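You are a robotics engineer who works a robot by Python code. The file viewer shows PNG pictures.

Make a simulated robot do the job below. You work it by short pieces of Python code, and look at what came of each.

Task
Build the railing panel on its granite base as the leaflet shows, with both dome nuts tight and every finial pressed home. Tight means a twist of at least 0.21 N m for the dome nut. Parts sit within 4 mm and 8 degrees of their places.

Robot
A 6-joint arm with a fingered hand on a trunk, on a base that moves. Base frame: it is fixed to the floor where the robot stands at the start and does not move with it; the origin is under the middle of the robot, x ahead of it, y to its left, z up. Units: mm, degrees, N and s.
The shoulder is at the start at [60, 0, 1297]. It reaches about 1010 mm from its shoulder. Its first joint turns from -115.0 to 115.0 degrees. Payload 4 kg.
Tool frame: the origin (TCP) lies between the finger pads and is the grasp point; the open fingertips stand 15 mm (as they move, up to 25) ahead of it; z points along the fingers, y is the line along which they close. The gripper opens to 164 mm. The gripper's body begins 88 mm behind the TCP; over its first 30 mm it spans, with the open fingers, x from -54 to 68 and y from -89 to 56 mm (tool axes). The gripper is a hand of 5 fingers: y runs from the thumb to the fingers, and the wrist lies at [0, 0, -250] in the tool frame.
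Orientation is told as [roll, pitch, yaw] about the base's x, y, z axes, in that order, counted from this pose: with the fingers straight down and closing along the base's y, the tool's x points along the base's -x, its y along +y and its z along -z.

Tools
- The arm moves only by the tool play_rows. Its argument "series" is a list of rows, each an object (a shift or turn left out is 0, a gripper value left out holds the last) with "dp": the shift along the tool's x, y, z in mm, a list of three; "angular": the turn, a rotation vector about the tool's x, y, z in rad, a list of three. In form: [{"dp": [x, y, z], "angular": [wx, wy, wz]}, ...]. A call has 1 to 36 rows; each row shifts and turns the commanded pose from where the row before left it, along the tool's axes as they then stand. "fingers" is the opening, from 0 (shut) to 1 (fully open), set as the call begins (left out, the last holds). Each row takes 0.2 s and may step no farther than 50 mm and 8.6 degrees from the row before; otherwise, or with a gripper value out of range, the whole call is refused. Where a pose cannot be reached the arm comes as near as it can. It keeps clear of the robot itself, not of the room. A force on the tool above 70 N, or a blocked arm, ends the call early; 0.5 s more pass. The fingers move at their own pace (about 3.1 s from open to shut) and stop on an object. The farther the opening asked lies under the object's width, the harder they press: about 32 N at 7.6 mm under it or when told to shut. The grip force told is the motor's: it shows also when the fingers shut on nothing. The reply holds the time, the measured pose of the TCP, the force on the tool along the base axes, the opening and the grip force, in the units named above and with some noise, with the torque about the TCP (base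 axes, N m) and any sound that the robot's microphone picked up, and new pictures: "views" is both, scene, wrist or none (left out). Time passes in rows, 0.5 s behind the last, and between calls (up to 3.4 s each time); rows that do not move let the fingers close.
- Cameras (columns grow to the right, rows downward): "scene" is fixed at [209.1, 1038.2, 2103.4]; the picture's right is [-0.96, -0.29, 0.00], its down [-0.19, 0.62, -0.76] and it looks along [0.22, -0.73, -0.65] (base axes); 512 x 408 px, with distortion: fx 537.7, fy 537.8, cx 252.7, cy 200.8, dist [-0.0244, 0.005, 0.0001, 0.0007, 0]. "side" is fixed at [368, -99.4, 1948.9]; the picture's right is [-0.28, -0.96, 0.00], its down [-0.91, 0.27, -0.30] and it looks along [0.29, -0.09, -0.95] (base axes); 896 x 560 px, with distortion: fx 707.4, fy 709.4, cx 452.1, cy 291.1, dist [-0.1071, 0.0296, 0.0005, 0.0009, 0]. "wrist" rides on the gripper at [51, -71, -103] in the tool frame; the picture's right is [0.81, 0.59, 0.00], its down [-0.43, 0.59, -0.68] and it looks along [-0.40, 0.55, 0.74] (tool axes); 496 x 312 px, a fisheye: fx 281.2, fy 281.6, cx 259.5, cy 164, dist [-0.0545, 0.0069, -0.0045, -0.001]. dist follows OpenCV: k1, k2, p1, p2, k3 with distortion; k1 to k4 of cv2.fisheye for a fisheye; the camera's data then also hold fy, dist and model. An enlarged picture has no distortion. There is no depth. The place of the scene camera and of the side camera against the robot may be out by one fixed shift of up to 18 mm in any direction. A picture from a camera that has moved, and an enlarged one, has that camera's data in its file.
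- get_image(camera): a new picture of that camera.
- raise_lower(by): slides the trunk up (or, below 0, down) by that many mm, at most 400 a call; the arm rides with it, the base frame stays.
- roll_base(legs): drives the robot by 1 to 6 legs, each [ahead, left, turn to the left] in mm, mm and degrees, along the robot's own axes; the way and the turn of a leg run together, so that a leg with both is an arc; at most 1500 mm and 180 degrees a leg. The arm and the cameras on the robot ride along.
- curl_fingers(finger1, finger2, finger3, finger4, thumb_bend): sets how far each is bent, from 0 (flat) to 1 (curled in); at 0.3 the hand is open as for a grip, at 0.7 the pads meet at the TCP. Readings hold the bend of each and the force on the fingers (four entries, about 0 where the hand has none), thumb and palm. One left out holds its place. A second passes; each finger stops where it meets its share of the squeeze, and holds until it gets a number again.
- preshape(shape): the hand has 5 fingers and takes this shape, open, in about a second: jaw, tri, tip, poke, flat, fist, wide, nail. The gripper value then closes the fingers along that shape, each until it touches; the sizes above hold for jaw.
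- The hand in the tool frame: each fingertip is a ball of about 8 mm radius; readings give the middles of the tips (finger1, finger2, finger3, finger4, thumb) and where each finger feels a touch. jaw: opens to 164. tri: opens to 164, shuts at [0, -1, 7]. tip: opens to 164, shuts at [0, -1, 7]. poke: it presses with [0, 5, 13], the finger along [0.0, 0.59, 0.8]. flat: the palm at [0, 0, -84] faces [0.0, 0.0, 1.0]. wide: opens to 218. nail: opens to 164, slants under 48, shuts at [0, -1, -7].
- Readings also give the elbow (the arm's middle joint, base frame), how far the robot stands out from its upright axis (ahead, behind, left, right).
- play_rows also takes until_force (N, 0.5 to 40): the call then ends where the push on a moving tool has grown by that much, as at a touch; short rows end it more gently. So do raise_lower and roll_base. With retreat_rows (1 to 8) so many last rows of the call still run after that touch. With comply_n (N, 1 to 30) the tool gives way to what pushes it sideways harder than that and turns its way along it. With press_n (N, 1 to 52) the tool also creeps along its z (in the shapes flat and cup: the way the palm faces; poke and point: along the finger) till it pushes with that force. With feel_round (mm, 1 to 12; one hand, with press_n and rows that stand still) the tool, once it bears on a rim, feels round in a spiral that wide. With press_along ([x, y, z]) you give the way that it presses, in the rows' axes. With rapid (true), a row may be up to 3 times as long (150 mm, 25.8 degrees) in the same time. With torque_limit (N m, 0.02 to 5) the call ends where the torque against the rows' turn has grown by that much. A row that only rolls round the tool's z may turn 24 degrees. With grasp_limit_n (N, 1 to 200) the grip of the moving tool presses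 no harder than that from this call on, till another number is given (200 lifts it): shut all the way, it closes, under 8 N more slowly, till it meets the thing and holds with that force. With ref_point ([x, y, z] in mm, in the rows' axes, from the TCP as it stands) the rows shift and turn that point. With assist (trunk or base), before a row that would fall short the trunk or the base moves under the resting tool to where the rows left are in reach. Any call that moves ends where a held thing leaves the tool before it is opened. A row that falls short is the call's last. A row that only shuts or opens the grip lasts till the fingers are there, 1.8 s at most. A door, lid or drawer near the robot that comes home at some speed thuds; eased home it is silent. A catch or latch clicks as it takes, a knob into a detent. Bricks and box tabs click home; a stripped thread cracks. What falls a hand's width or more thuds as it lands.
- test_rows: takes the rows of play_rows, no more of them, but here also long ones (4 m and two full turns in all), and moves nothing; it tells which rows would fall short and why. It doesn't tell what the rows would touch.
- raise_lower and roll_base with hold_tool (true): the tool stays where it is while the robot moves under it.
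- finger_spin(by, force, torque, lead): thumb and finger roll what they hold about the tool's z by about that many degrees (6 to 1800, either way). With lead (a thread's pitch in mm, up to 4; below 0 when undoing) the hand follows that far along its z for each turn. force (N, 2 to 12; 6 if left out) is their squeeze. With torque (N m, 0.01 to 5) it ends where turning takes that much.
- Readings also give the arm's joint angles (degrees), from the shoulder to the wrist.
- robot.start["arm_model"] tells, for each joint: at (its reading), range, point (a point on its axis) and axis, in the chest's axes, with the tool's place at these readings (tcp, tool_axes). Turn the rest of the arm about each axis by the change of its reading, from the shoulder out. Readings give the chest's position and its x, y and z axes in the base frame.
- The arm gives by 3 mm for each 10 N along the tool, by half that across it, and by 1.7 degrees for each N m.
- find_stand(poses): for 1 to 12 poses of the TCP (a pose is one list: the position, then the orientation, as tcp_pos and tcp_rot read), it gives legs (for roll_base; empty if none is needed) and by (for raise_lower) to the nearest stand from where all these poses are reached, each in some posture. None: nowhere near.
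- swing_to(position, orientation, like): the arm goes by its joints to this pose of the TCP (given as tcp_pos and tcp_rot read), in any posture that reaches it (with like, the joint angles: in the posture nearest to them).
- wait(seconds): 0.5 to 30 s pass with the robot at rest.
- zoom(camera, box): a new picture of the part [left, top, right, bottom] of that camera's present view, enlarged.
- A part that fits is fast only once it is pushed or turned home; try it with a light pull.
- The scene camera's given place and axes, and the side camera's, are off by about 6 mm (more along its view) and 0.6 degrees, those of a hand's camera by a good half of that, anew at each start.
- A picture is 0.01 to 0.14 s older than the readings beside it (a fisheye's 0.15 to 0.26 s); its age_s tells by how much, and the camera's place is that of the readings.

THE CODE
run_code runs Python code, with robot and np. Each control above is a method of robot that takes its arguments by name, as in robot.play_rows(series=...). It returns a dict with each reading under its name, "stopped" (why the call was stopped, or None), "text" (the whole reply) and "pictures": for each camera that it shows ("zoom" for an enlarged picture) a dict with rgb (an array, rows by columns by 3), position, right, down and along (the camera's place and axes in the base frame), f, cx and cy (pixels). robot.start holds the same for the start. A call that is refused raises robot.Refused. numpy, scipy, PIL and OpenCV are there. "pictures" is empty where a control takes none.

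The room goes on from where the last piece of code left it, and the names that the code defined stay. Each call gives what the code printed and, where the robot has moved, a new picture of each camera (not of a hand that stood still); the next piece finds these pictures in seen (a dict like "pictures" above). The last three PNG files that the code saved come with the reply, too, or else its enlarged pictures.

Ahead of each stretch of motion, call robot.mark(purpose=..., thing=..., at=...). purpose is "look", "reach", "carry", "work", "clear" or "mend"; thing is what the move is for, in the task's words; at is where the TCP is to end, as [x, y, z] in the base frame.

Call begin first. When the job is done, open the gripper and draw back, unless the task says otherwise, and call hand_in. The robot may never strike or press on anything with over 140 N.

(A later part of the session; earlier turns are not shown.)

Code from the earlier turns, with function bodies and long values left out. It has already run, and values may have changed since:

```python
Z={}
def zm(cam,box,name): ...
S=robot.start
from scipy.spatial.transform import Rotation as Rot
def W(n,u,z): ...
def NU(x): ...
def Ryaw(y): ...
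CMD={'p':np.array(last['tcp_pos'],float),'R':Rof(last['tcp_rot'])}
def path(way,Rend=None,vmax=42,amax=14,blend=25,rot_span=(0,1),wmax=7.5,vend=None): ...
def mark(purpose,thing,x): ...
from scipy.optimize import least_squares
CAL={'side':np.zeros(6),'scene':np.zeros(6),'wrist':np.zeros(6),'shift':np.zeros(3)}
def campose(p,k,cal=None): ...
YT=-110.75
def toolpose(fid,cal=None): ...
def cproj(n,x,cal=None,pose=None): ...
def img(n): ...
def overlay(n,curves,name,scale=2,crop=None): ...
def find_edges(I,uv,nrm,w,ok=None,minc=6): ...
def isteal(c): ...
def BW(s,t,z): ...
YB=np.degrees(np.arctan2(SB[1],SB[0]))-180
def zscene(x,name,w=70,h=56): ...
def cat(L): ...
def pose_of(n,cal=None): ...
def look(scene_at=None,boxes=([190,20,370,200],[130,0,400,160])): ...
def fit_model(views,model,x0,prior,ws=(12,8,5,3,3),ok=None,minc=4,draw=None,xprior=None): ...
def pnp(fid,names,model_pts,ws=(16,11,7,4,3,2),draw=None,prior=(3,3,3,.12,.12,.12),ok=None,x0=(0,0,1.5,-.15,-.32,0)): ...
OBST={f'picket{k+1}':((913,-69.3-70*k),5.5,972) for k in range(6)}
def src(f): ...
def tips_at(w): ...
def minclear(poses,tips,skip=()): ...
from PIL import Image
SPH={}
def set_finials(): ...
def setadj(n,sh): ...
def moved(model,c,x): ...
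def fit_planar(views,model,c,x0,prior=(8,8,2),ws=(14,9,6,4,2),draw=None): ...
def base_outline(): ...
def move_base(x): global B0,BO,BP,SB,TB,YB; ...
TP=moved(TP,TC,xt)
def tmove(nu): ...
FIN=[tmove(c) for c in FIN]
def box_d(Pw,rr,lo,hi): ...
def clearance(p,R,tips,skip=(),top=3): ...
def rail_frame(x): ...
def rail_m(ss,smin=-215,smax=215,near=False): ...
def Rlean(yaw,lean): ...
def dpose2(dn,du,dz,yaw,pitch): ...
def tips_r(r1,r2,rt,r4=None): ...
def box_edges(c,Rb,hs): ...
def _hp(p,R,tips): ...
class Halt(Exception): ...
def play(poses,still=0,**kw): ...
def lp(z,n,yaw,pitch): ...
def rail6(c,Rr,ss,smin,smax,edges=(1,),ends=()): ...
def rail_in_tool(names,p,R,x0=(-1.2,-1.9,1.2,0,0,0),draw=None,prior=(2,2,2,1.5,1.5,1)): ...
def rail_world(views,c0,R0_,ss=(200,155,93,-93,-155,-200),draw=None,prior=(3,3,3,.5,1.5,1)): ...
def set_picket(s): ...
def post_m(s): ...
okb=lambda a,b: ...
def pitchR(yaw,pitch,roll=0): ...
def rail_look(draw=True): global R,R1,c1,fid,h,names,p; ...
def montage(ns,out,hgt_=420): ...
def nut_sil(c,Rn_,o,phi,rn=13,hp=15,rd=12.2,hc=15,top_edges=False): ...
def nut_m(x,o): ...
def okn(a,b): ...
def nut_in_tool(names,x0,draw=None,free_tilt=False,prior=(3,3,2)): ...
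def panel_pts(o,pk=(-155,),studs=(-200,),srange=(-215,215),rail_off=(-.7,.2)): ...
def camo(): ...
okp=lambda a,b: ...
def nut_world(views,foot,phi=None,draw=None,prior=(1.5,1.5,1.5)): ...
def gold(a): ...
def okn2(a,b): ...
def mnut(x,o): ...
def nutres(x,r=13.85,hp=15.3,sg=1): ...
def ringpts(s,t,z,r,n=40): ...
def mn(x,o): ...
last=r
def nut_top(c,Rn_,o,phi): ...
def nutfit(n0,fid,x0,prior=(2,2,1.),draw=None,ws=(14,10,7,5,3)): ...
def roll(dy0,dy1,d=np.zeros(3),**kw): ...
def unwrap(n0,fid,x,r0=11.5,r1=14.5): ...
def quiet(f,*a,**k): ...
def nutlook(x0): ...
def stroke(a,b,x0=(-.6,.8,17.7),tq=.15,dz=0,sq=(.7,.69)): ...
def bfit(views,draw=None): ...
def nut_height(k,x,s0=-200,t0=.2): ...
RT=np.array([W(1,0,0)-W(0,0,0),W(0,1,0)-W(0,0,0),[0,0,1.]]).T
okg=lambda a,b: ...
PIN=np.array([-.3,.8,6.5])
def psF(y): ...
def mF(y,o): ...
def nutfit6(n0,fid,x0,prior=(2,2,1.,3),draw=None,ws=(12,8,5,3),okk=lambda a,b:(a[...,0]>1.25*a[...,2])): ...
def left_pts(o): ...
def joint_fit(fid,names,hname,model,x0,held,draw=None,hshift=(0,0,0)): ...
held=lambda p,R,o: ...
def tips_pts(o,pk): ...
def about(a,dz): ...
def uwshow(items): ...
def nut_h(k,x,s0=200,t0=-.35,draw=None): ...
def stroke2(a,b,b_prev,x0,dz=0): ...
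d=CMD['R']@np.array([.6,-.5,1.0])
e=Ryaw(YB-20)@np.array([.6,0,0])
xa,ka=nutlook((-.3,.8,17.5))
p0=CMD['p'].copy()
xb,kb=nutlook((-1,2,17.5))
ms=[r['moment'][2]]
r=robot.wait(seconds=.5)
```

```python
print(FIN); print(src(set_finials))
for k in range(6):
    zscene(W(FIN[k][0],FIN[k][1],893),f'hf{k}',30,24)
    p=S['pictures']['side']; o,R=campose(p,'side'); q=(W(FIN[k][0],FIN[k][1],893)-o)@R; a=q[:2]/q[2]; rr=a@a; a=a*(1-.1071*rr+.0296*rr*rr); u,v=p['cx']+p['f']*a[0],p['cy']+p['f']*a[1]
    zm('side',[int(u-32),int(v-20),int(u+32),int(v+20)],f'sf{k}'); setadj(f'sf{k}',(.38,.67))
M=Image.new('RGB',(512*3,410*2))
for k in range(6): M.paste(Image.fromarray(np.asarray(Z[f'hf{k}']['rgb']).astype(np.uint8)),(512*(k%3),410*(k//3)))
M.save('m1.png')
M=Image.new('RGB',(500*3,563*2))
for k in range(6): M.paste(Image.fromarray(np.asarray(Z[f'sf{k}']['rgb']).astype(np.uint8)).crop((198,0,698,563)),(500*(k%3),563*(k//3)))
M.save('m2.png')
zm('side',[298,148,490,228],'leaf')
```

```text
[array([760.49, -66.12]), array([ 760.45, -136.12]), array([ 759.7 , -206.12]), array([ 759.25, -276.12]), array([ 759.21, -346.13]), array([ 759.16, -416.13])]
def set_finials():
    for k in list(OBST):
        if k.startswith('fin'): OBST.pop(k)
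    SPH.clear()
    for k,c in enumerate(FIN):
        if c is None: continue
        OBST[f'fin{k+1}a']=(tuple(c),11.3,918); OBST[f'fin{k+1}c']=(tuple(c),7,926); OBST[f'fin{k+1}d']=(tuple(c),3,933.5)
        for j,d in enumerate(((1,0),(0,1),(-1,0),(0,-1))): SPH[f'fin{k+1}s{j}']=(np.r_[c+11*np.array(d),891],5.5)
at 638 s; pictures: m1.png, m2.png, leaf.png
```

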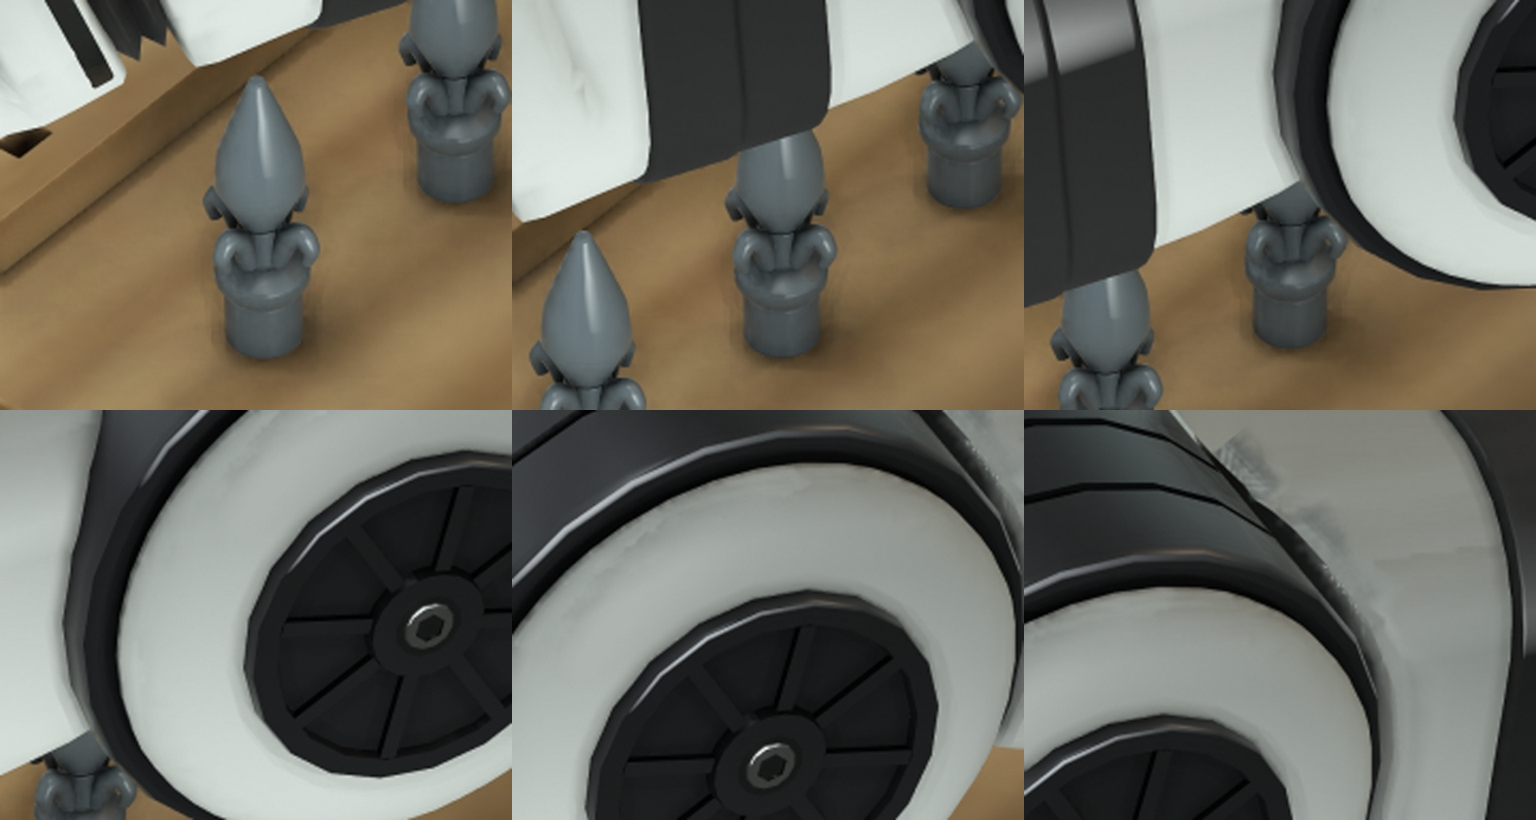

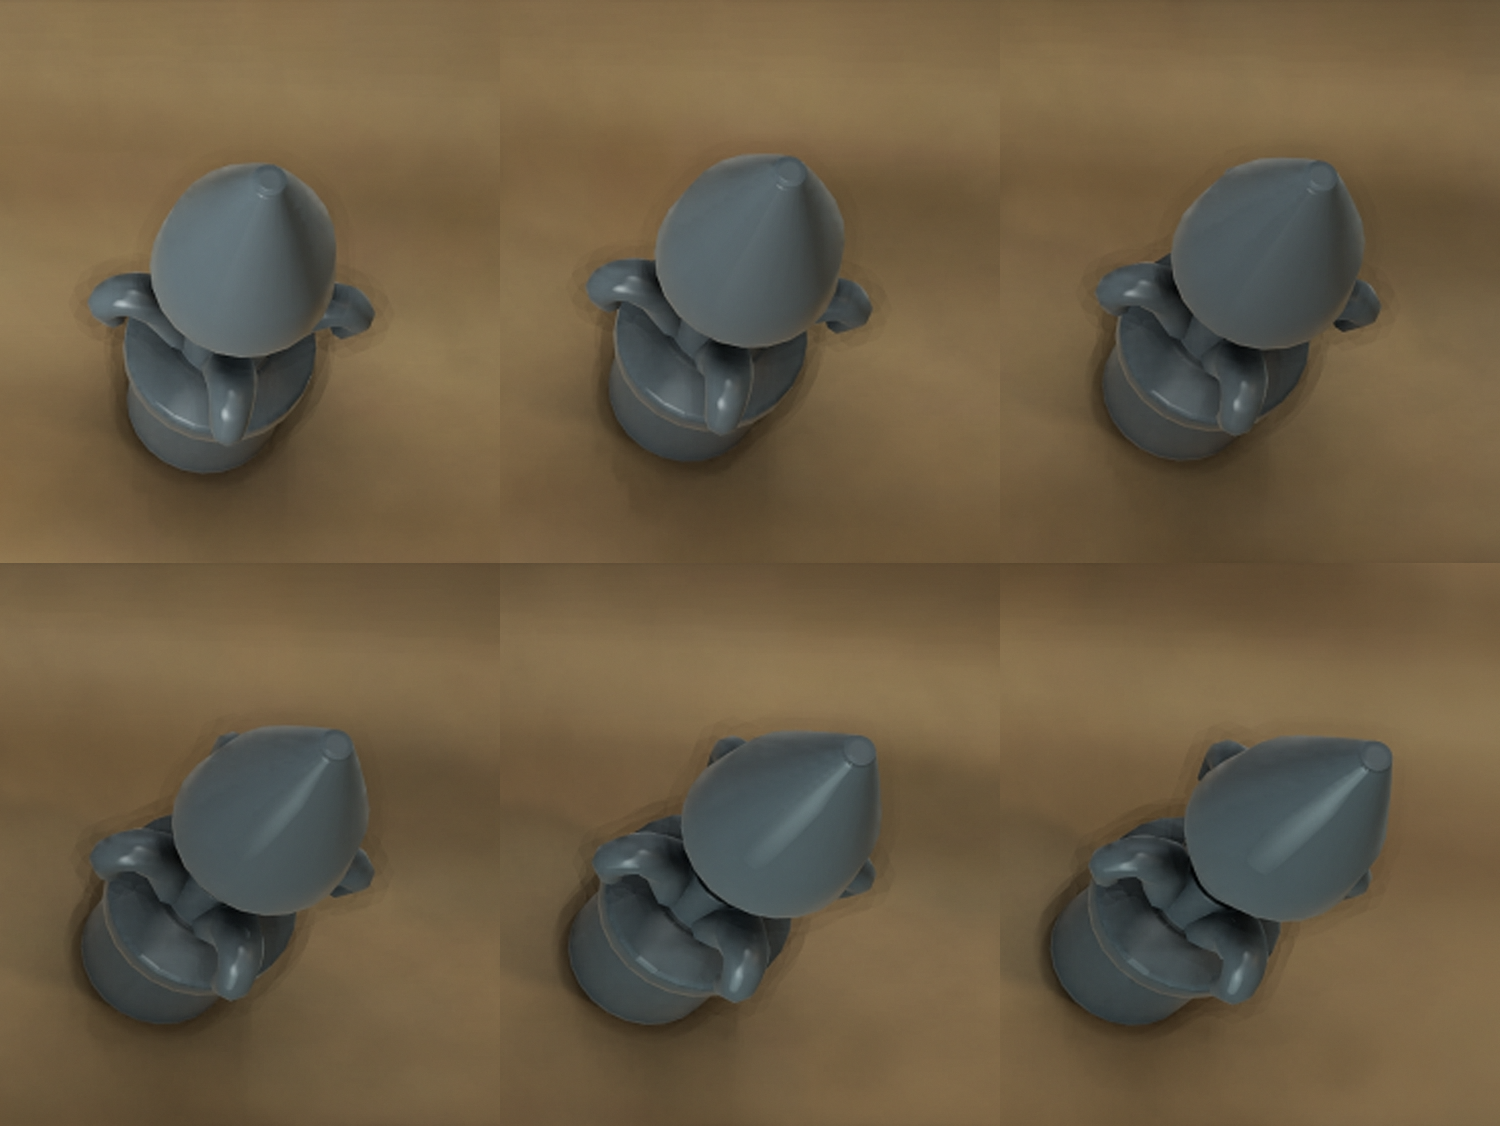

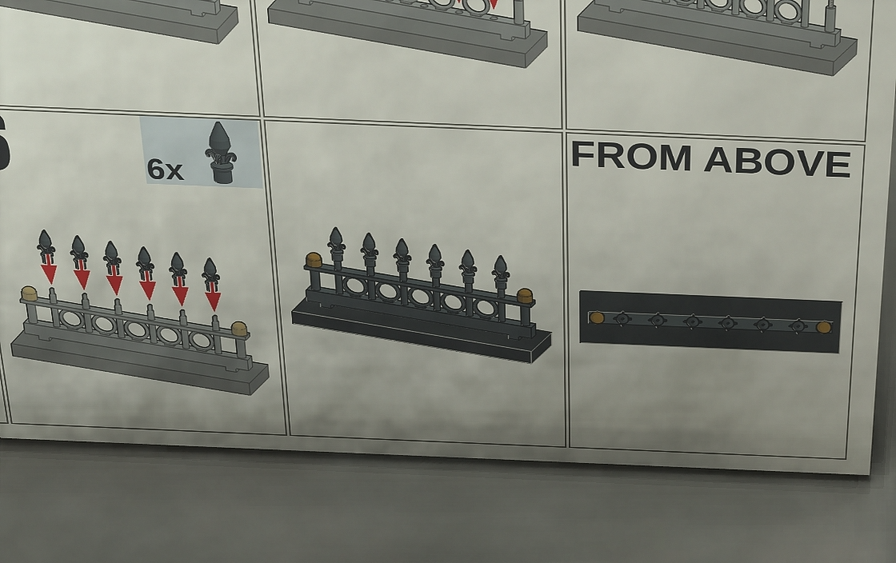

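```python
from scipy.interpolate import PchipInterpolator
def rev_pts(c,Rn,o,z,r,nr,nz):
    """contour points of a body of revolution; (nr,nz) outward normal in the profile plane"""
    ol=Rn.T@(o-c); D=np.hypot(ol[0],ol[1]); az=np.arctan2(ol[1],ol[0])
    cs=(nr*r-nz*(ol[2]-z))/(np.maximum(nr,1e-6)*D); okk=np.abs(cs)<=1; ph=np.arccos(np.clip(cs,-1,1)); P=[];Nn=[]
    for sg in (1,-1):
        a=az+sg*ph; e=np.c_[np.cos(a),np.sin(a),0*a]; P.append(r[:,None]*e+np.outer(z,[0,0,1])); Nn.append(nr[:,None]*e+np.outer(nz,[0,0,1]))
    return c+np.vstack(P)@Rn.T,np.vstack(Nn)@Rn.T,np.r_[okk,okk]
def rim(c,Rn,o,z,r,a0,a1,n,down):
    ol=Rn.T@(o-c); az=np.arctan2(ol[1],ol[0]); a=az+np.radians(np.linspace(a0,a1,n)); e=np.c_[np.cos(a),np.sin(a),0*a]; q=r*e+[0,0,z]
    v=ol-q; v/=np.linalg.norm(v,axis=1)[:,None]; t=np.cross([0,0,1.],e); n_=np.cross(t,v); n_/=np.linalg.norm(n_,axis=1)[:,None]; n_*=np.sign((n_*(e+[0,0,-1 if down else 1])).sum(1))[:,None]
    return c+q@Rn.T,n_@Rn.T
SZ=np.array([39,42,46,50,54,58,63,68,72.5])
FP=dict(r1=9.0,rc=11.2,zc=18.5,H=73.3,rt=1.9,sr=np.array([5,7.6,10,11,10.8,9.4,7,4.3,2.0]))
def fin_sil(c,Rn,o,P=None,base=True,collar=True,zs=None):
    P=P or FP; f=PchipInterpolator(SZ,P['sr']); z=np.linspace(44,71.5,26) if zs is None else zs; r=f(z); s=f.derivative()(z); nr=1/np.sqrt(1+s*s); nz=-s*nr
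    A,B,k=rev_pts(c,Rn,o,z,r,nr,nz); L=[(A,B)]
    L.append(rim(c,Rn,o,P['H']-.3,P['rt'],120,240,6,False))
    if base:
        z=np.linspace(1,8,6); A,B,k=rev_pts(c,Rn,o,z,0*z+P['r1'],0*z+1,0*z); L.append((A,B)); L.append(rim(c,Rn,o,.2,P['r1'],-75,75,18,True))
    if collar: L+=[rim(c,Rn,o,P['zc'],P['rc'],a,a+22,4,True) for a in (68,-90)]
    return cat(L)
def iswood(a): return (a[...,0]>1.25*a[...,2])
okf=lambda a,b:~iswood(a)&iswood(b)
def mk(x): return dict(r1=x[0],rc=x[1],zc=x[2],H=x[3],rt=1.9,sr=np.array(x[4:13]))
views=['hf0','hf1','sf0','sf1','sf2','sf3','sf4','sf5']; KV={id(pose_of(v)[0].tobytes()):0 for v in views}
x=np.r_[9,11.2,18.5,73.3,FP['sr'],np.array(FIN).ravel(),0,0]; x0=x.copy(); pr=np.r_[1,1,3,2,[1.5]*9,[3]*12,1,1]
IM={v:img(v) for v in views}
def mod(x,v):
    k=int(v[2]); sh=np.r_[x[-2:],0] if v[0]=='h' else np.zeros(3)
    return fin_sil(W(x[13+2*k]+sh[0],x[14+2*k]+sh[1],859.7),RT,pose_of(v)[0],mk(x))
for w in (14,10,7,5,3,3):
    data=[]
    for v in views:
        Pm,Nm=mod(x,v); uv=cproj(v,Pm)[0]; n2=cproj(v,Pm+.1*Nm)[0]-uv; n2/=np.linalg.norm(n2,axis=1)[:,None]+1e-9; e,g=find_edges(IM[v],uv,n2,w,okf,3); data.append((v,e,n2,g))
    c=max(.7,w/6)
    def f(x):
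        r=[(x-x0)/pr,np.diff(np.diff(x[4:13])/np.diff(SZ))/.3]
        for v,e,n2,g in data:
            q=(((cproj(v,mod(x,v)[0])[0]-e)*n2).sum(1))[g]; r.append(np.sign(q)*c*np.sqrt(np.log1p((q/c)**2)))
        return np.concatenate(r)
    x=least_squares(f,x,max_nfev=8).x
print(x[:13],x[13:25].reshape(6,2),x[25:],[int(d[3].sum()) for d in data])
for (v,e,n2,g),nm in zip([data[0],data[2],data[7]],['o1.png','o2.png','o3.png']): overlay(v,[cproj(v,mod(x,v)[0])[0],e[g]],nm,scale=2 if v[0]=='h' else 1)
xfin=x.copy()
```

```text
[ 8.96 10.76 17.15 74.21  7.22  8.91 10.38  9.94  9.45  8.03  6.16  4.23  2.39] [[ 758.44  -64.28]
 [ 758.09 -134.24]
 [ 757.94 -203.96]
 [ 757.72 -274.03]
 [ 757.42 -343.94]
 [ 757.12 -413.76]] [1.05 0.64] [93, 57, 75, 78, 76, 69, 71, 76]
at 638 s; pictures: o1.png, o2.png, o3.png
```

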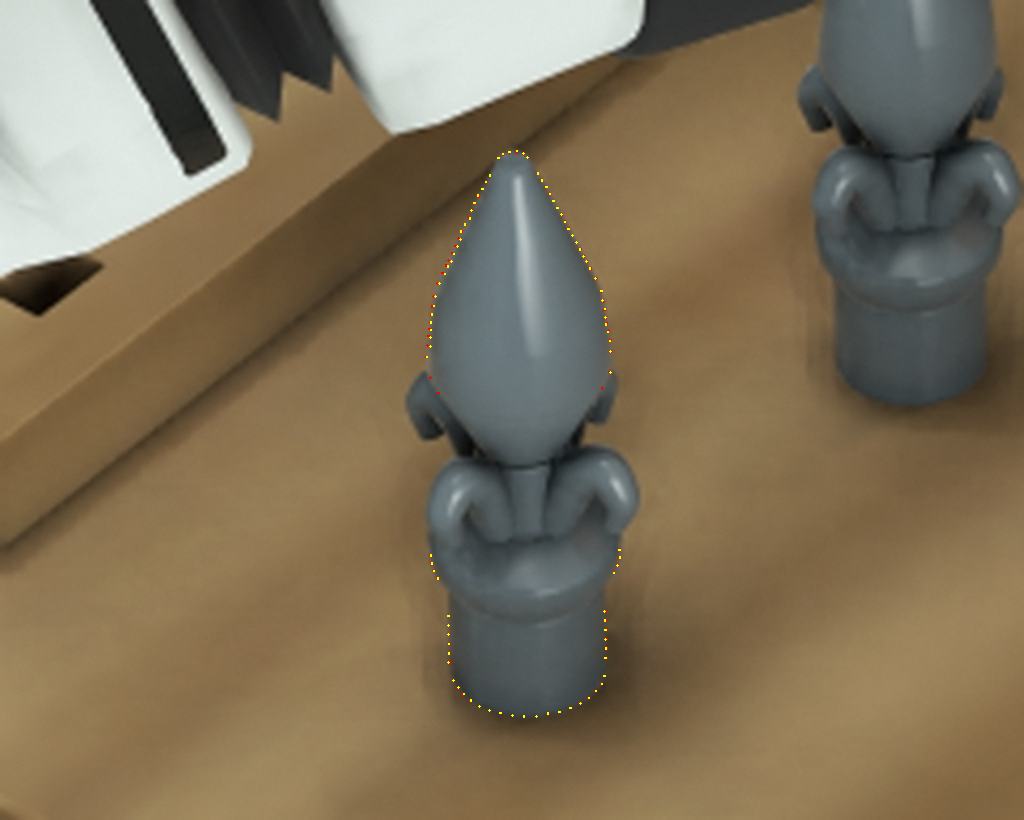

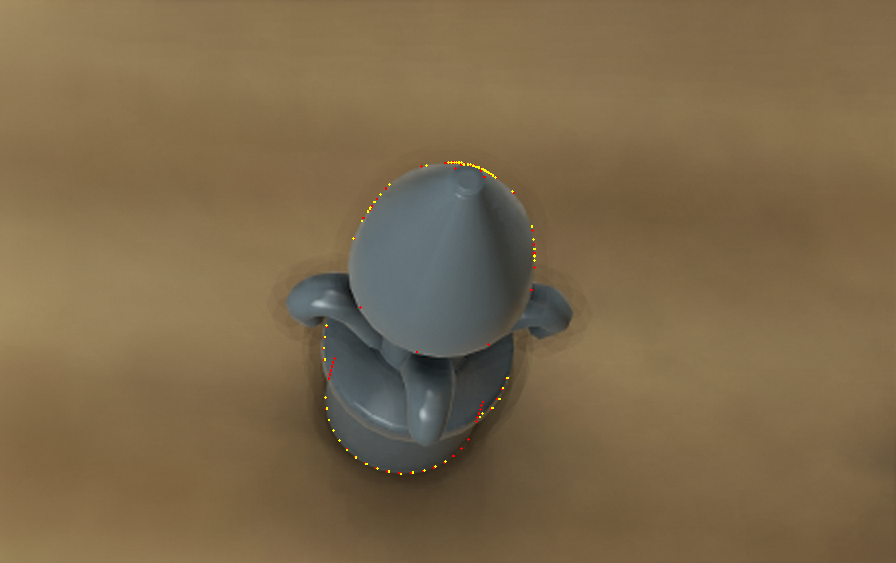

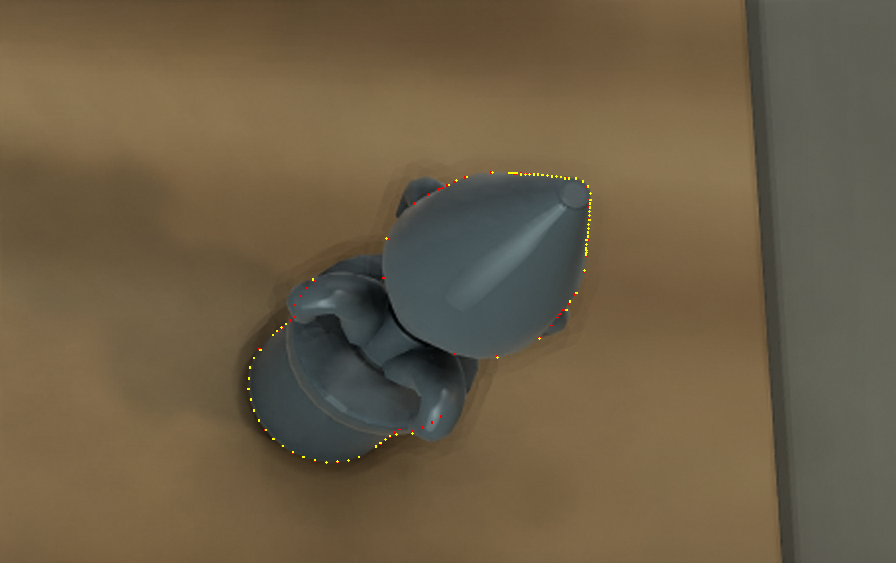

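```python
FP=mk(xfin); FP['sr']=np.array([5.6,8.2,9.8,10.1,9.45,8.03,6.16,4.23,2.39])
FIN=[np.array(c) for c in xfin[13:25].reshape(6,2)]
def scroll_sil(c,Rn,o,phi,q=(13.3,31.,2.5),js=range(4),span=100,n=9):
    L=[]
    for j in js:
        a=np.radians(phi+90*j); e=Rn@np.array([np.cos(a),np.sin(a),0]); cc=c+q[0]*e+q[1]*Rn[:,2]; v=o-cc; v/=np.linalg.norm(v); e1=e-v*(e@v); e1/=np.linalg.norm(e1); e2=np.cross(v,e1)
        t=np.radians(np.linspace(-span,span,n)); E=np.outer(np.cos(t),e1)+np.outer(np.sin(t),e2); L.append((cc+q[2]*E,E))
    return cat(L)
FPH=[]
for k in range(6):
    v=f'sf{k}'; vs=[v]+(['hf0'] if k==0 else [])
    y,i=fit_model([v],lambda y,o:scroll_sil(W(*FIN[k],859.7),RT,o,y[0],(y[1],y[2],2.5),span=70),[0,13.3,31],[8,.3,.5],ws=(10,7,4,3),ok=okf,minc=3,draw=[f'o{k%3+1}.png']); print(k,y,i['n'],i['med']); FPH.append(y[0])
zm('side',[355,170,420,212],'leaf')
```

```text
0 [ 1.16 13.69 31.93] [18] 0.48
1 [-0.69 13.72 32.01] [20] 0.53
2 [ 0.12 13.69 31.92] [30] 0.52
3 [-0.5  13.67 31.77] [27] 0.61
4 [-0.46 13.72 31.85] [29] 0.64
5 [-0.16 13.74 31.84] [28] 0.62
at 638 s; pictures: o2.png, o3.png, leaf.png
```

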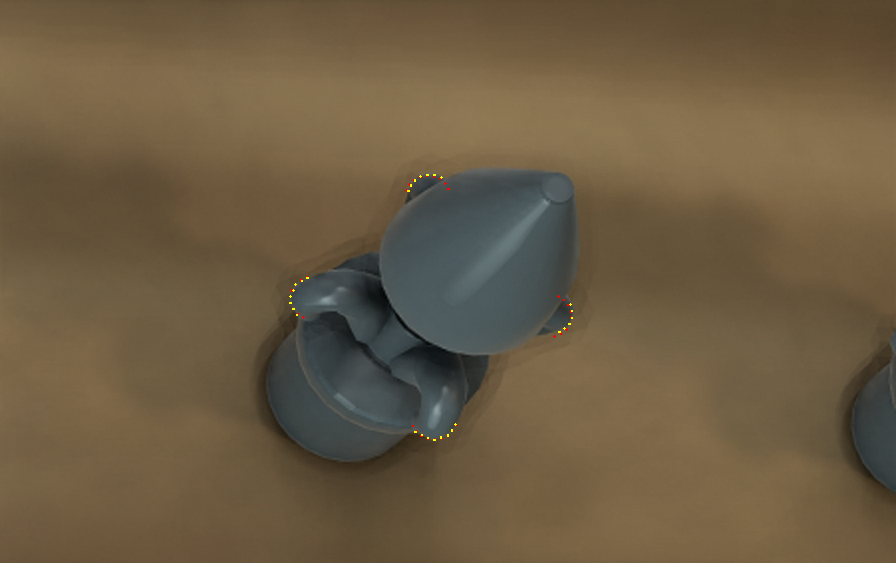

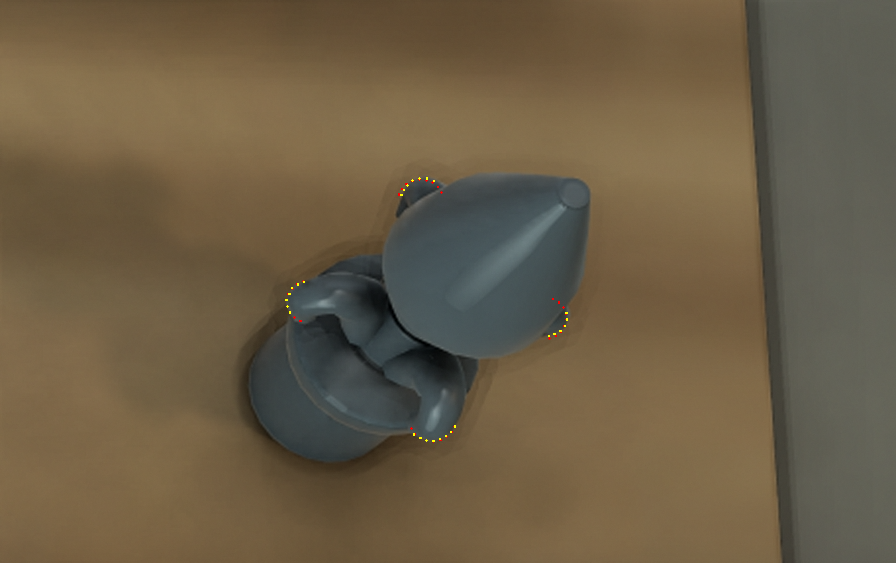

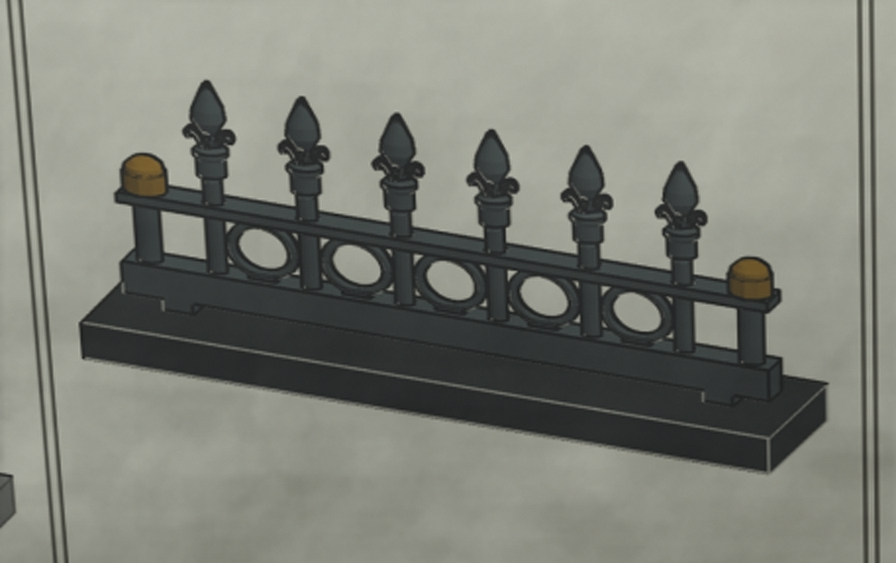

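```python
SQ=(13.7,31.9,2.5)
def fin_obst(key,c,z0,yaw):
    OBST[key+'a']=(tuple(c),10.8,z0+56); OBST[key+'c']=(tuple(c),7.5,z0+65); OBST[key+'d']=(tuple(c),4,z0+74.3)
    for j in range(4):
        a=np.radians(yaw+90*j); d=np.array([np.cos(a),np.sin(a)]); SPH[f'{key}s{j}']=(np.r_[c+11.2*d,z0+32],5.2)
SETF={}
def set_finials():
    for k in list(OBST):
        if k.startswith('fin') or k.startswith('top'): OBST.pop(k)
    SPH.clear()
    for k,c in enumerate(FIN):
        if c is not None: fin_obst(f'fin{k+1}',c,859.7,0)
    for k,s in SETF.items(): fin_obst(f'top{k+1}',NU(BW(s,0,0))[:2],917+78,10.85)
set_finials(); OBST['nutL']=(tuple(NU(BW(200,-.35,0))[:2]),14,917+85.5)
RF=Ryaw(YT); ZB=9.6
def pg_of(k): return W(*FIN[k],859.7+ZB)-RF@PIN
p0=CMD['p'].copy(); R0_=CMD['R'].copy(); c=NU(p0)
pre=[(p0+[0,0,z],Ryaw(YB+a)) for z,a in ((0,-31),(0,-28),(1,-25),(5,-23))]
CMD['p']=pre[-1][0].copy(); CMD['R']=pre[-1][1]
hov=pg_of(0)+[0,0,43]
way=[W(c[0],c[1],1042),W(720,60,1042),hov+[0,0,70],hov]
ps=pre+path(way,RF,vmax=48,amax=12,blend=[22,70,30],rot_span=(.06,.6),vend=8); CMD['p']=p0; CMD['R']=R0_
print(len(ps),[(k,)+tuple(clearance(p,R,tips_at(44),skip=('postL',),top=1)[0]) for k,(p,R) in enumerate(ps)])
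pg=pg_of(0)
for z in (43,33,23,18,10,0): print(z,clearance(pg+[0,0,z],RF,tips_at(44),top=3))
print(clearance(pg,RF,tips_r(93,17.3,17.3),top=6))
```

```text
24 [(0, 'set155', -0.3), (1, 'set155', 1.8), (2, 'set155', 3.9), (3, 'nutL', 4.6), (4, 'nutL', 4.6), (5, 'nutL', 6.9), (6, 'set155', 19.8), (7, 'set155', 26.9), (8, 'set93', 26.1), (9, 'set31', 21.7), (10, 'set-31', 23.6), (11, 'set-31', 26.9), (12, 'set-93', 25.8), (13, 'set-155', 23.5), (14, 'nutR', 24.6), (15, 'nutR', 26.4), (16, 'set-155', 27.2), (17, 'nutR', 18.0), (18, 'nutR', 14.0), (19, 'fin1d', 38.7), (20, 'fin1d', 21.0), (21, 'fin1c', 13.0), (22, 'fin1a', 9.0), (23, 'fin1a', 8.9)]
43 [('fin1a', 8.9), ('fin1c', 12.2), ('fin1s2', 13.7)]
33 [('fin1s2', 7.6), ('fin1a', 8.9), ('fin1s0', 9.1)]
23 [('fin1s2', 4.9), ('fin1s0', 6.6), ('fin1a', 8.9)]
18 [('fin1s2', 5.4), ('fin1s0', 7.1), ('fin1a', 8.9)]
10 [('fin1s2', 8.3), ('fin1a', 8.9), ('fin1s0', 10.0)]
0 [('fin1a', 8.9), ('fin2c', 9.3), ('fin2d', 10.0)]
[('fin1a', -3.8), ('fin1c', -0.5), ('fin1s2', 2.3), ('fin1d', 3.0), ('fin1s0', 6.9), ('fin1s3', 9.3)]
at 638 s; pictures: none, as the robot has not moved
```

```python
p0=CMD['p'].copy(); R0_=CMD['R'].copy(); c=NU(p0); dd=R0_@np.array([-1,1,0])
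pre=[(p0+dd*k+[0,0,z],Ryaw(YB+a)) for k,z,a in ((0,0,-32),(0,0,-31),(.5,0,-27),(1,1.5,-23),(1,6,-21))]
CMD['p']=pre[-1][0].copy(); CMD['R']=pre[-1][1]
way=[W(c[0],c[1],1042),W(720,40,1042),hov+[0,0,80],hov]
ps=pre+path(way,RF,vmax=48,amax=12,blend=[22,70,30],rot_span=(.06,.6),vend=8); CMD['p']=p0; CMD['R']=R0_
print(minclear(ps[5:],tips_at(36),skip=('postL','nutL')))
mark('reach','finial',pg_of(0))
r=play(ps,fingers=.22,grasp_limit_n=14); print(r['fingertips'],r['joint angles'])
fid,names,h=look(W(*FIN[0],890),boxes=([190,60,350,220],[130,0,400,200]))
p_,R_=pnp(fid,names,TP,x0=(0,0,1.0,-.15,-.2,0),draw=['p0.png','p1.png']); print(NU(p_),NU(CMD['p']))
```

```text
(4.9, 'fin1a', 19)
t 644.1 stop None | nuz [755.2  -63.98 920.7 ] rot [0.0, 0.2, -111.1] F [-0.48  0.99  0.5 ] M [0.03, 0.01, 0.0] w 37.0 grip 0.0 [0.0, 0.1, 0.0, 0.0, 0.0, 0.1]
    ["joints allow a turn about the tool's z of: [160.0, -180.0]"]
    cmd [757.64 -63.98 918.8 ] meas-cmd [-2.44  0.    1.9 ]
[[110.6, -36.4, -9.1], [14.5, 20.8, 7.8], [-14.8, 22.0, 6.4], [-105.3, -33.4, -3.6], [0.7, -25.9, 6.3]] [-8.6, 45.8, 0.0, 107.1, 0.6, 26.8, 8.7]
f202 pnp d [-1.8  -1.7   1.17] [-0.17 -0.2   0.06] [12, 45] 0.35 [0.47 0.32 0.63]
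[753.02 -64.91 922.8 ] [757.64 -63.98 918.8 ]
at 644 s; pictures: scene, wrist, side, h202.png, p0.png, p1.png
```

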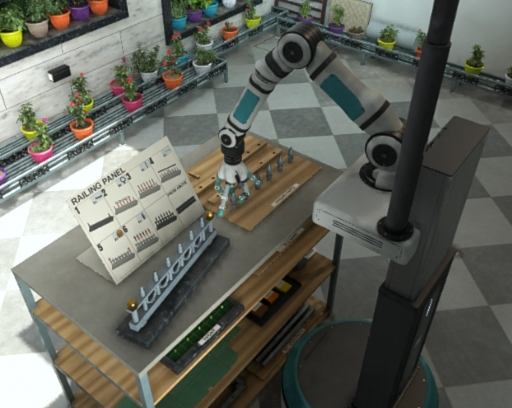

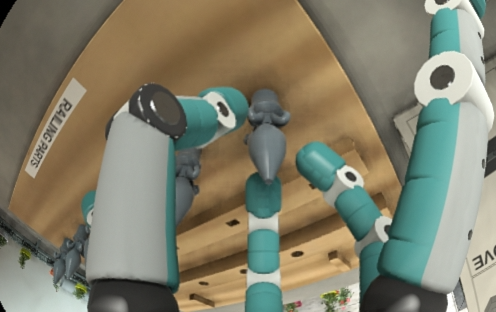

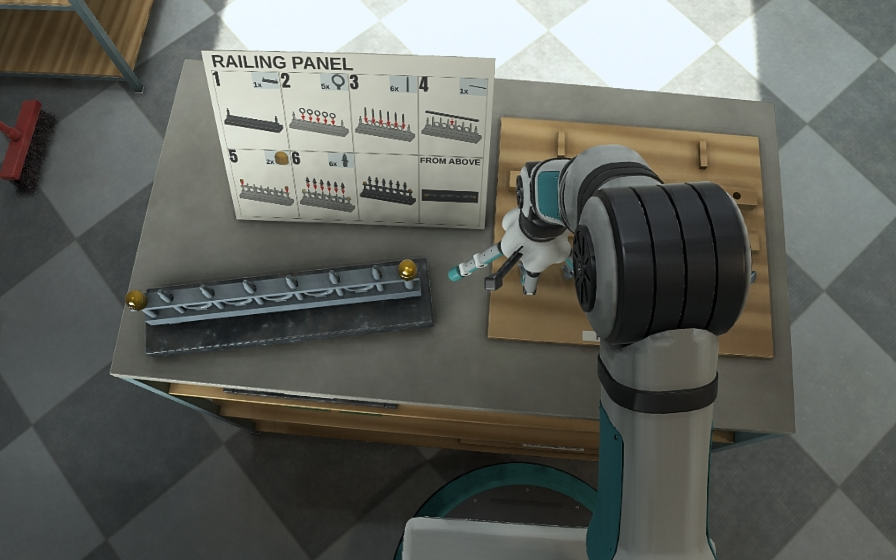

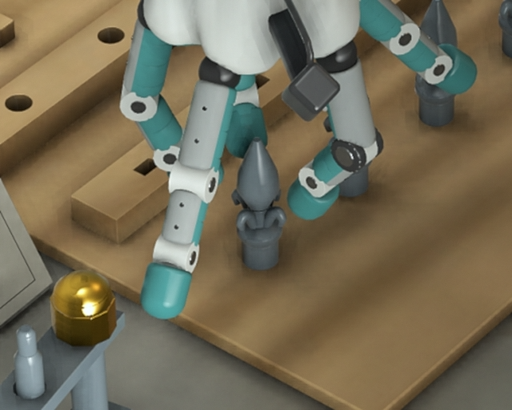

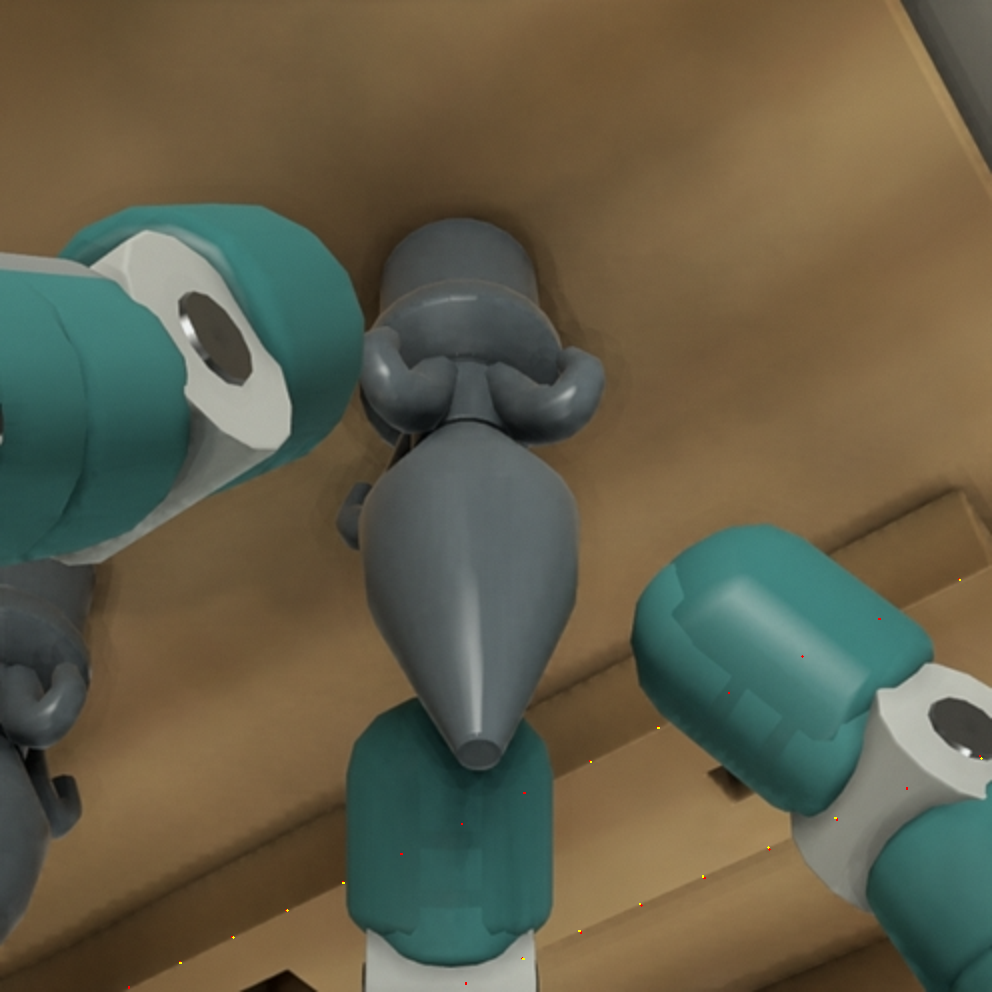

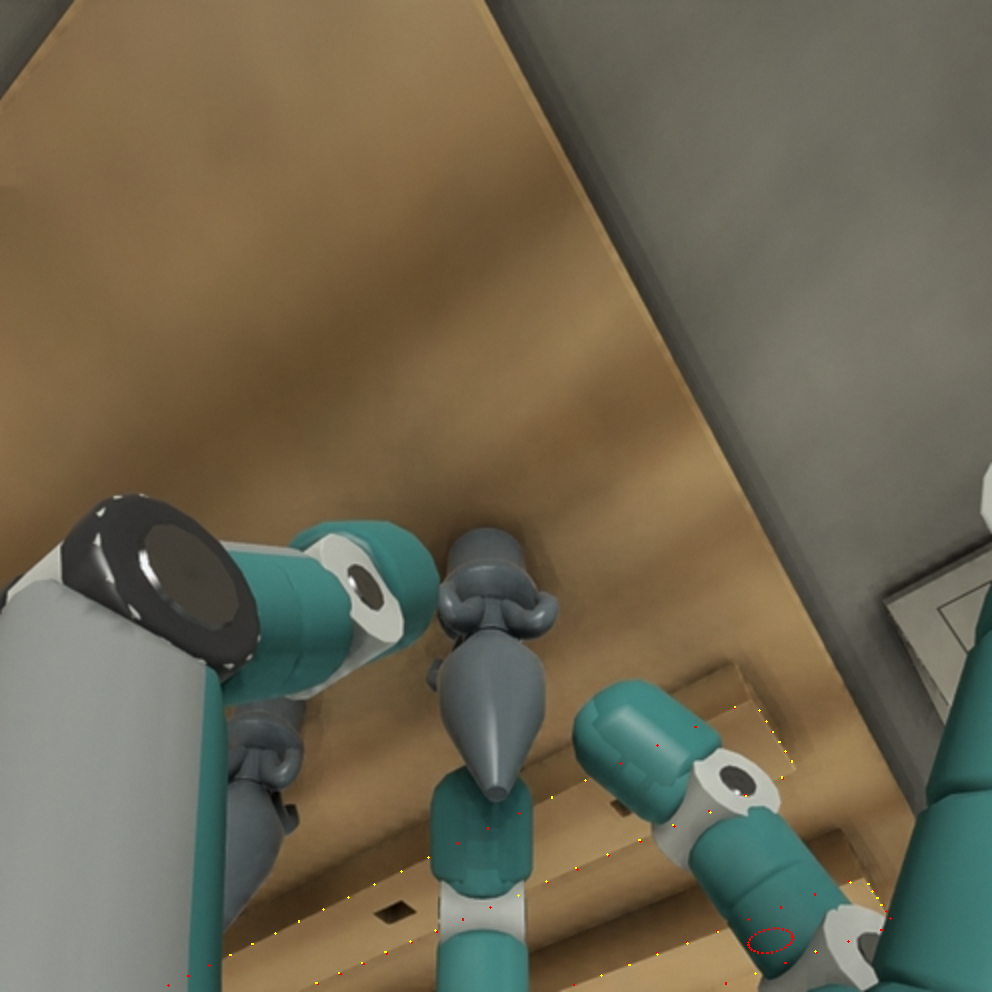

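```python
def isgrey(a): return (a[...,0]<1.12*a[...,2])&~isteal(a)
okf2=lambda a,b:isgrey(a)&~isgrey(b)
def fin_frame(p_,R_,x): return p_+R_@x[:3],R_@Rot.from_rotvec(np.radians([x[4],x[5],0])).as_matrix()@np.diag([1,-1,-1.])
def fin_model(p_,R_,x,o,P=None,base=True):
    c,Rn=fin_frame(p_,R_,x); return cat([fin_sil(c,Rn,o,P,base=base),scroll_sil(c,Rn,o,x[3],SQ,span=60,n=7)])
def fin_fit(views,fid,x0,prior=(3,3,2,4,.15),draw=None,ok=okf2,ws=(16,11,7,4,3),base=True,starts=((0,0),)):
    p_,R_=toolpose(fid); pr=[*prior[:4],prior[4],prior[4]]; best=None
    for dx in starts:
        x,i=fit_model(views,lambda x,o:fin_model(p_,R_,x,o,base=base),np.array(x0,float)+[dx[0],dx[1],0,0,0,0],pr,ws=ws,ok=ok,minc=2.5,xprior=x0); sc=sum(i['n'])/(i['med']+.3)
        if best is None or sc>best[0]: best=(sc,x)
    x,i=fit_model(views,lambda x,o:fin_model(p_,R_,x,o,base=base),best[1],pr,ws=(3,),ok=ok,minc=2.5,xprior=x0,draw=draw); print('finial in tool',x,i); return x
def upright(R_): 
    v=R_.T@np.array([0,0,-1.]); return np.degrees([-v[1],v[0]])
x0=np.r_[R_.T@(W(*FIN[0],859.7)-p_),0,upright(R_)]; print(x0)
x=fin_fit([names[0]],fid,x0,draw=['o1.png'])
# refine the profile with this picture and the scene picture together
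IM={v:img(v) for v in (names[0],'hf0','sf5','sf3')}
y=np.r_[FP['r1'],FP['rc'],FP['zc'],FP['H'],FP['sr'],x[:3],FIN[0]+xfin[25:],FIN[5],FIN[3]]; y0=y.copy(); pr=np.r_[.3,.5,2,1,[1]*9,[2]*9]
def mod2(y,v):
    o=pose_of(v)[0]
    if v==names[0]: c,Rn=fin_frame(p_,R_,np.r_[y[13:16],x[3:]]); return fin_sil(c,Rn,o,mk(y),zs=np.linspace(40,71.5,34))
    j={'hf0':16,'sf5':18,'sf3':20}[v]; return fin_sil(W(y[j],y[j+1],859.7),RT,o,mk(y),zs=np.linspace(40,71.5,34))
for w in (7,5,3,3):
    data=[]
    for v in IM:
        Pm,Nm=mod2(y,v); uv=cproj(v,Pm)[0]; n2=cproj(v,Pm+.1*Nm)[0]-uv; n2/=np.linalg.norm(n2,axis=1)[:,None]+1e-9; e,g=find_edges(IM[v],uv,n2,w,okf2,3); data.append((v,e,n2,g))
    c=max(.7,w/6)
    def f(y):
        r=[(y-y0)/pr,np.diff(np.diff(y[4:13])/np.diff(SZ))/.15]
        for v,e,n2,g in data:
            q=(((cproj(v,mod2(y,v)[0])[0]-e)*n2).sum(1))[g]; r.append(np.sign(q)*c*np.sqrt(np.log1p((q/c)**2)))
        return np.concatenate(r)
    y=least_squares(f,y,max_nfev=8).x
print(y[:13],y[13:16],y[16:]-y0[16:],[int(d[3].sum()) for d in data])
v,e,n2,g=data[0]; overlay(v,[cproj(v,mod2(y,v)[0])[0],e[g]],'o2.png',scale=2); yfin=y.copy()
```

```text
[ 0.57  5.11 63.12  0.    0.28 -0.09]
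finial in tool [-0.89  4.89 62.33  3.64  0.26 -0.1 ] {'n': [86], 'med': 0.46, 'sd': array([0.11, 0.15, 0.29, 0.62, 0.12, 0.09])}
[ 8.96 10.81 17.12 74.29  7.33  8.9  10.31  9.9   9.4   8.01  6.13  4.25  2.43] [-0.95  4.98 62.49] [-0.02 -0.01 -0.01 -0.    0.   -0.  ] [83, 96, 78, 72]
at 644 s; pictures: o1.png, o2.png
```

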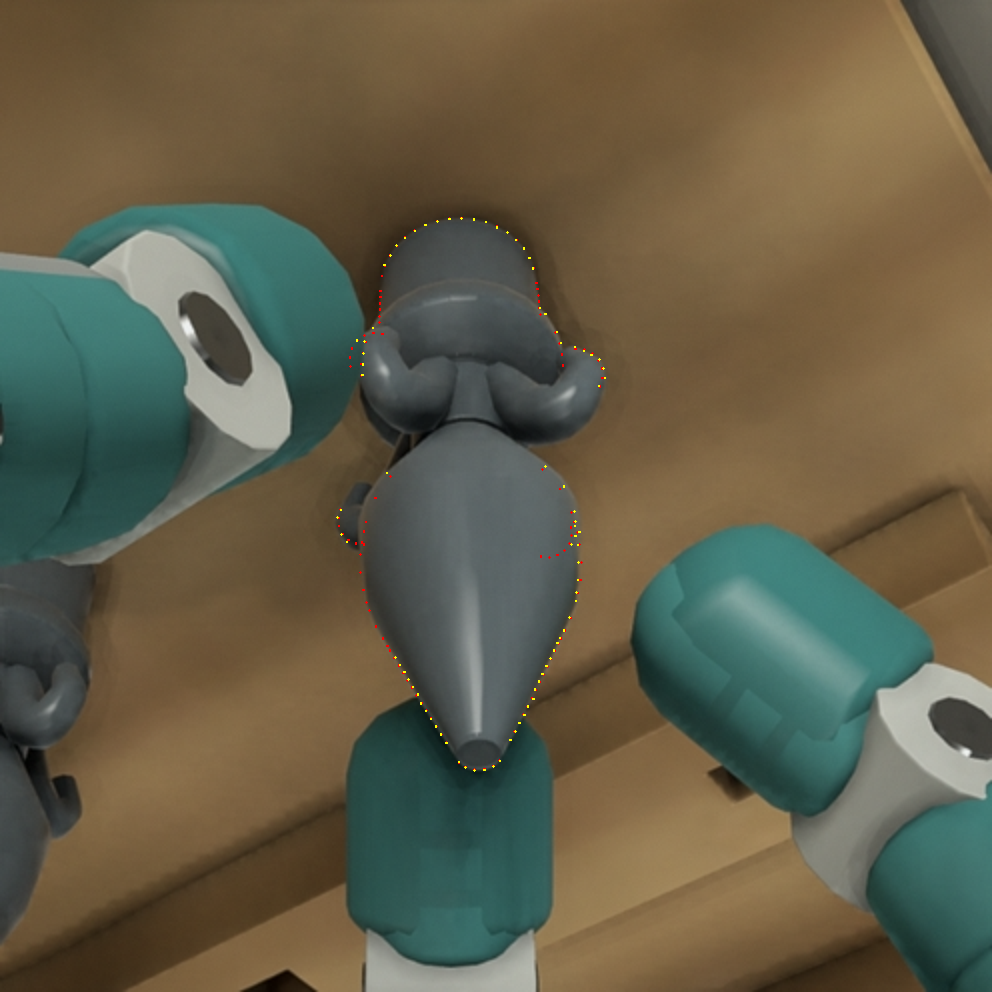

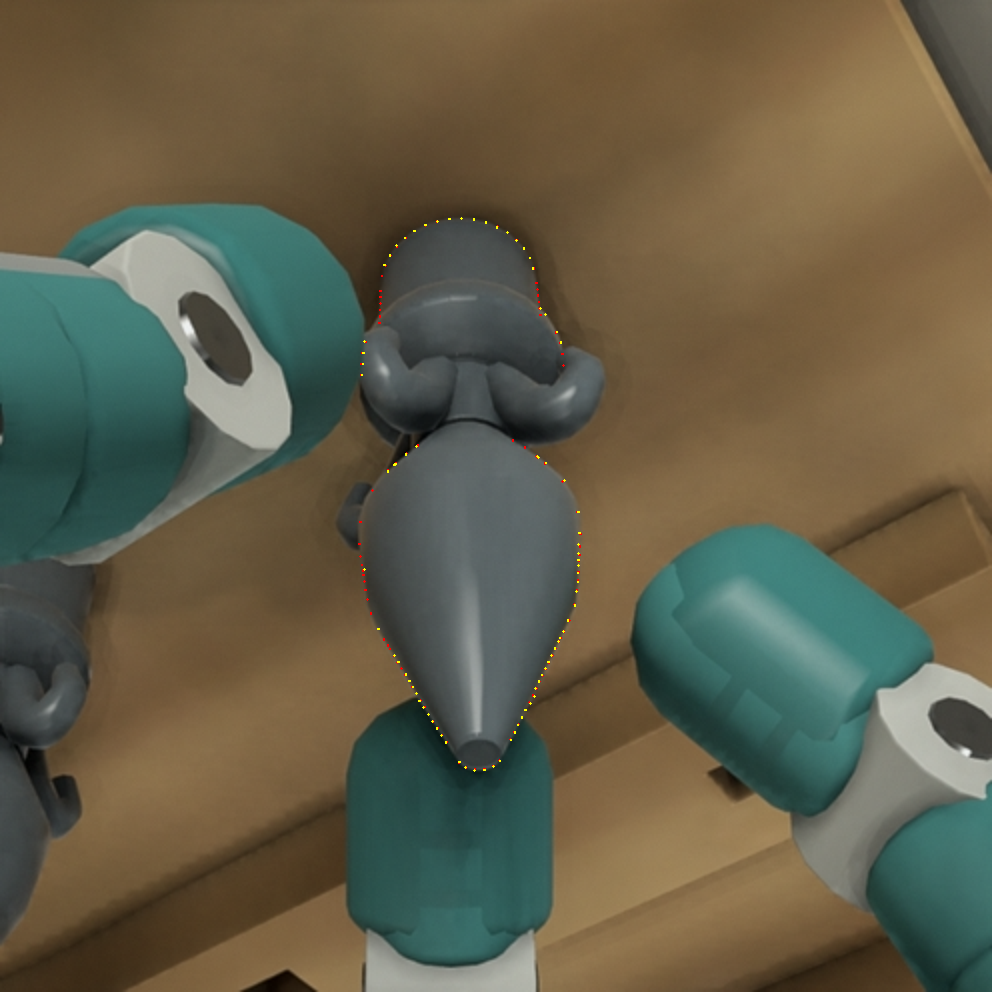

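```python
FP=mk(yfin); FT=np.array([-.3,.8,16.4])
x[:3]=yfin[13:16]
def go_down(x,R_):
    d=R_@(x[:3]-FT); p0=CMD['p'].copy(); lat=np.array([d[0],d[1],0])
    ps=path([p0+lat+[0,0,-9],p0+d],vmax=12,amax=5,blend=6); off=np.array(last['tcp_pos'])-CMD['p']
    r=play(ps,until_force=4,fingers=.27)
    if r['stopped']: CMD['p']=CMD['p']-off
    return r
r=go_down(x,R_); print(r['fingertips'])
fid,names,h=look(W(*FIN[0],890),boxes=([170,100,360,290],))
CAL[fid]=CAL['f202'].copy(); p_,R_=toolpose(fid)
x=fin_fit([names[0]],fid,np.r_[FT,2,upright(R_)],draw=['o1.png'])
```

```text
t 646.6 stop None | nuz [760.21 -62.53 875.3 ] rot [-0.1, 0.2, -111.1] F [-0.03 -0.76  0.4 ] M [0.02, -0.01, -0.02] w 44.9 grip 0.0 [0.0, 0.0, 0.1, 0.0, 0.0, 0.0]
    ["joints allow a turn about the tool's z of: [160.0, -180.0]"]
    cmd [762.04 -64.59 872.73] meas-cmd [-1.83  2.07  2.57]
[[110.6, -36.4, -9.1], [18.0, 24.1, 7.0], [-18.0, 24.0, 6.6], [-105.3, -33.4, -3.6], [0.0, -30.1, 6.5]]
finial in tool [-1.76 -0.18 17.15  1.84  0.12 -0.13] {'n': [98], 'med': 0.37, 'sd': array([0.08, 0.11, 0.13, 0.47, 0.11, 0.1 ])}
at 647 s; pictures: scene, wrist, side, w203_0.png, h203.png, o1.png
```

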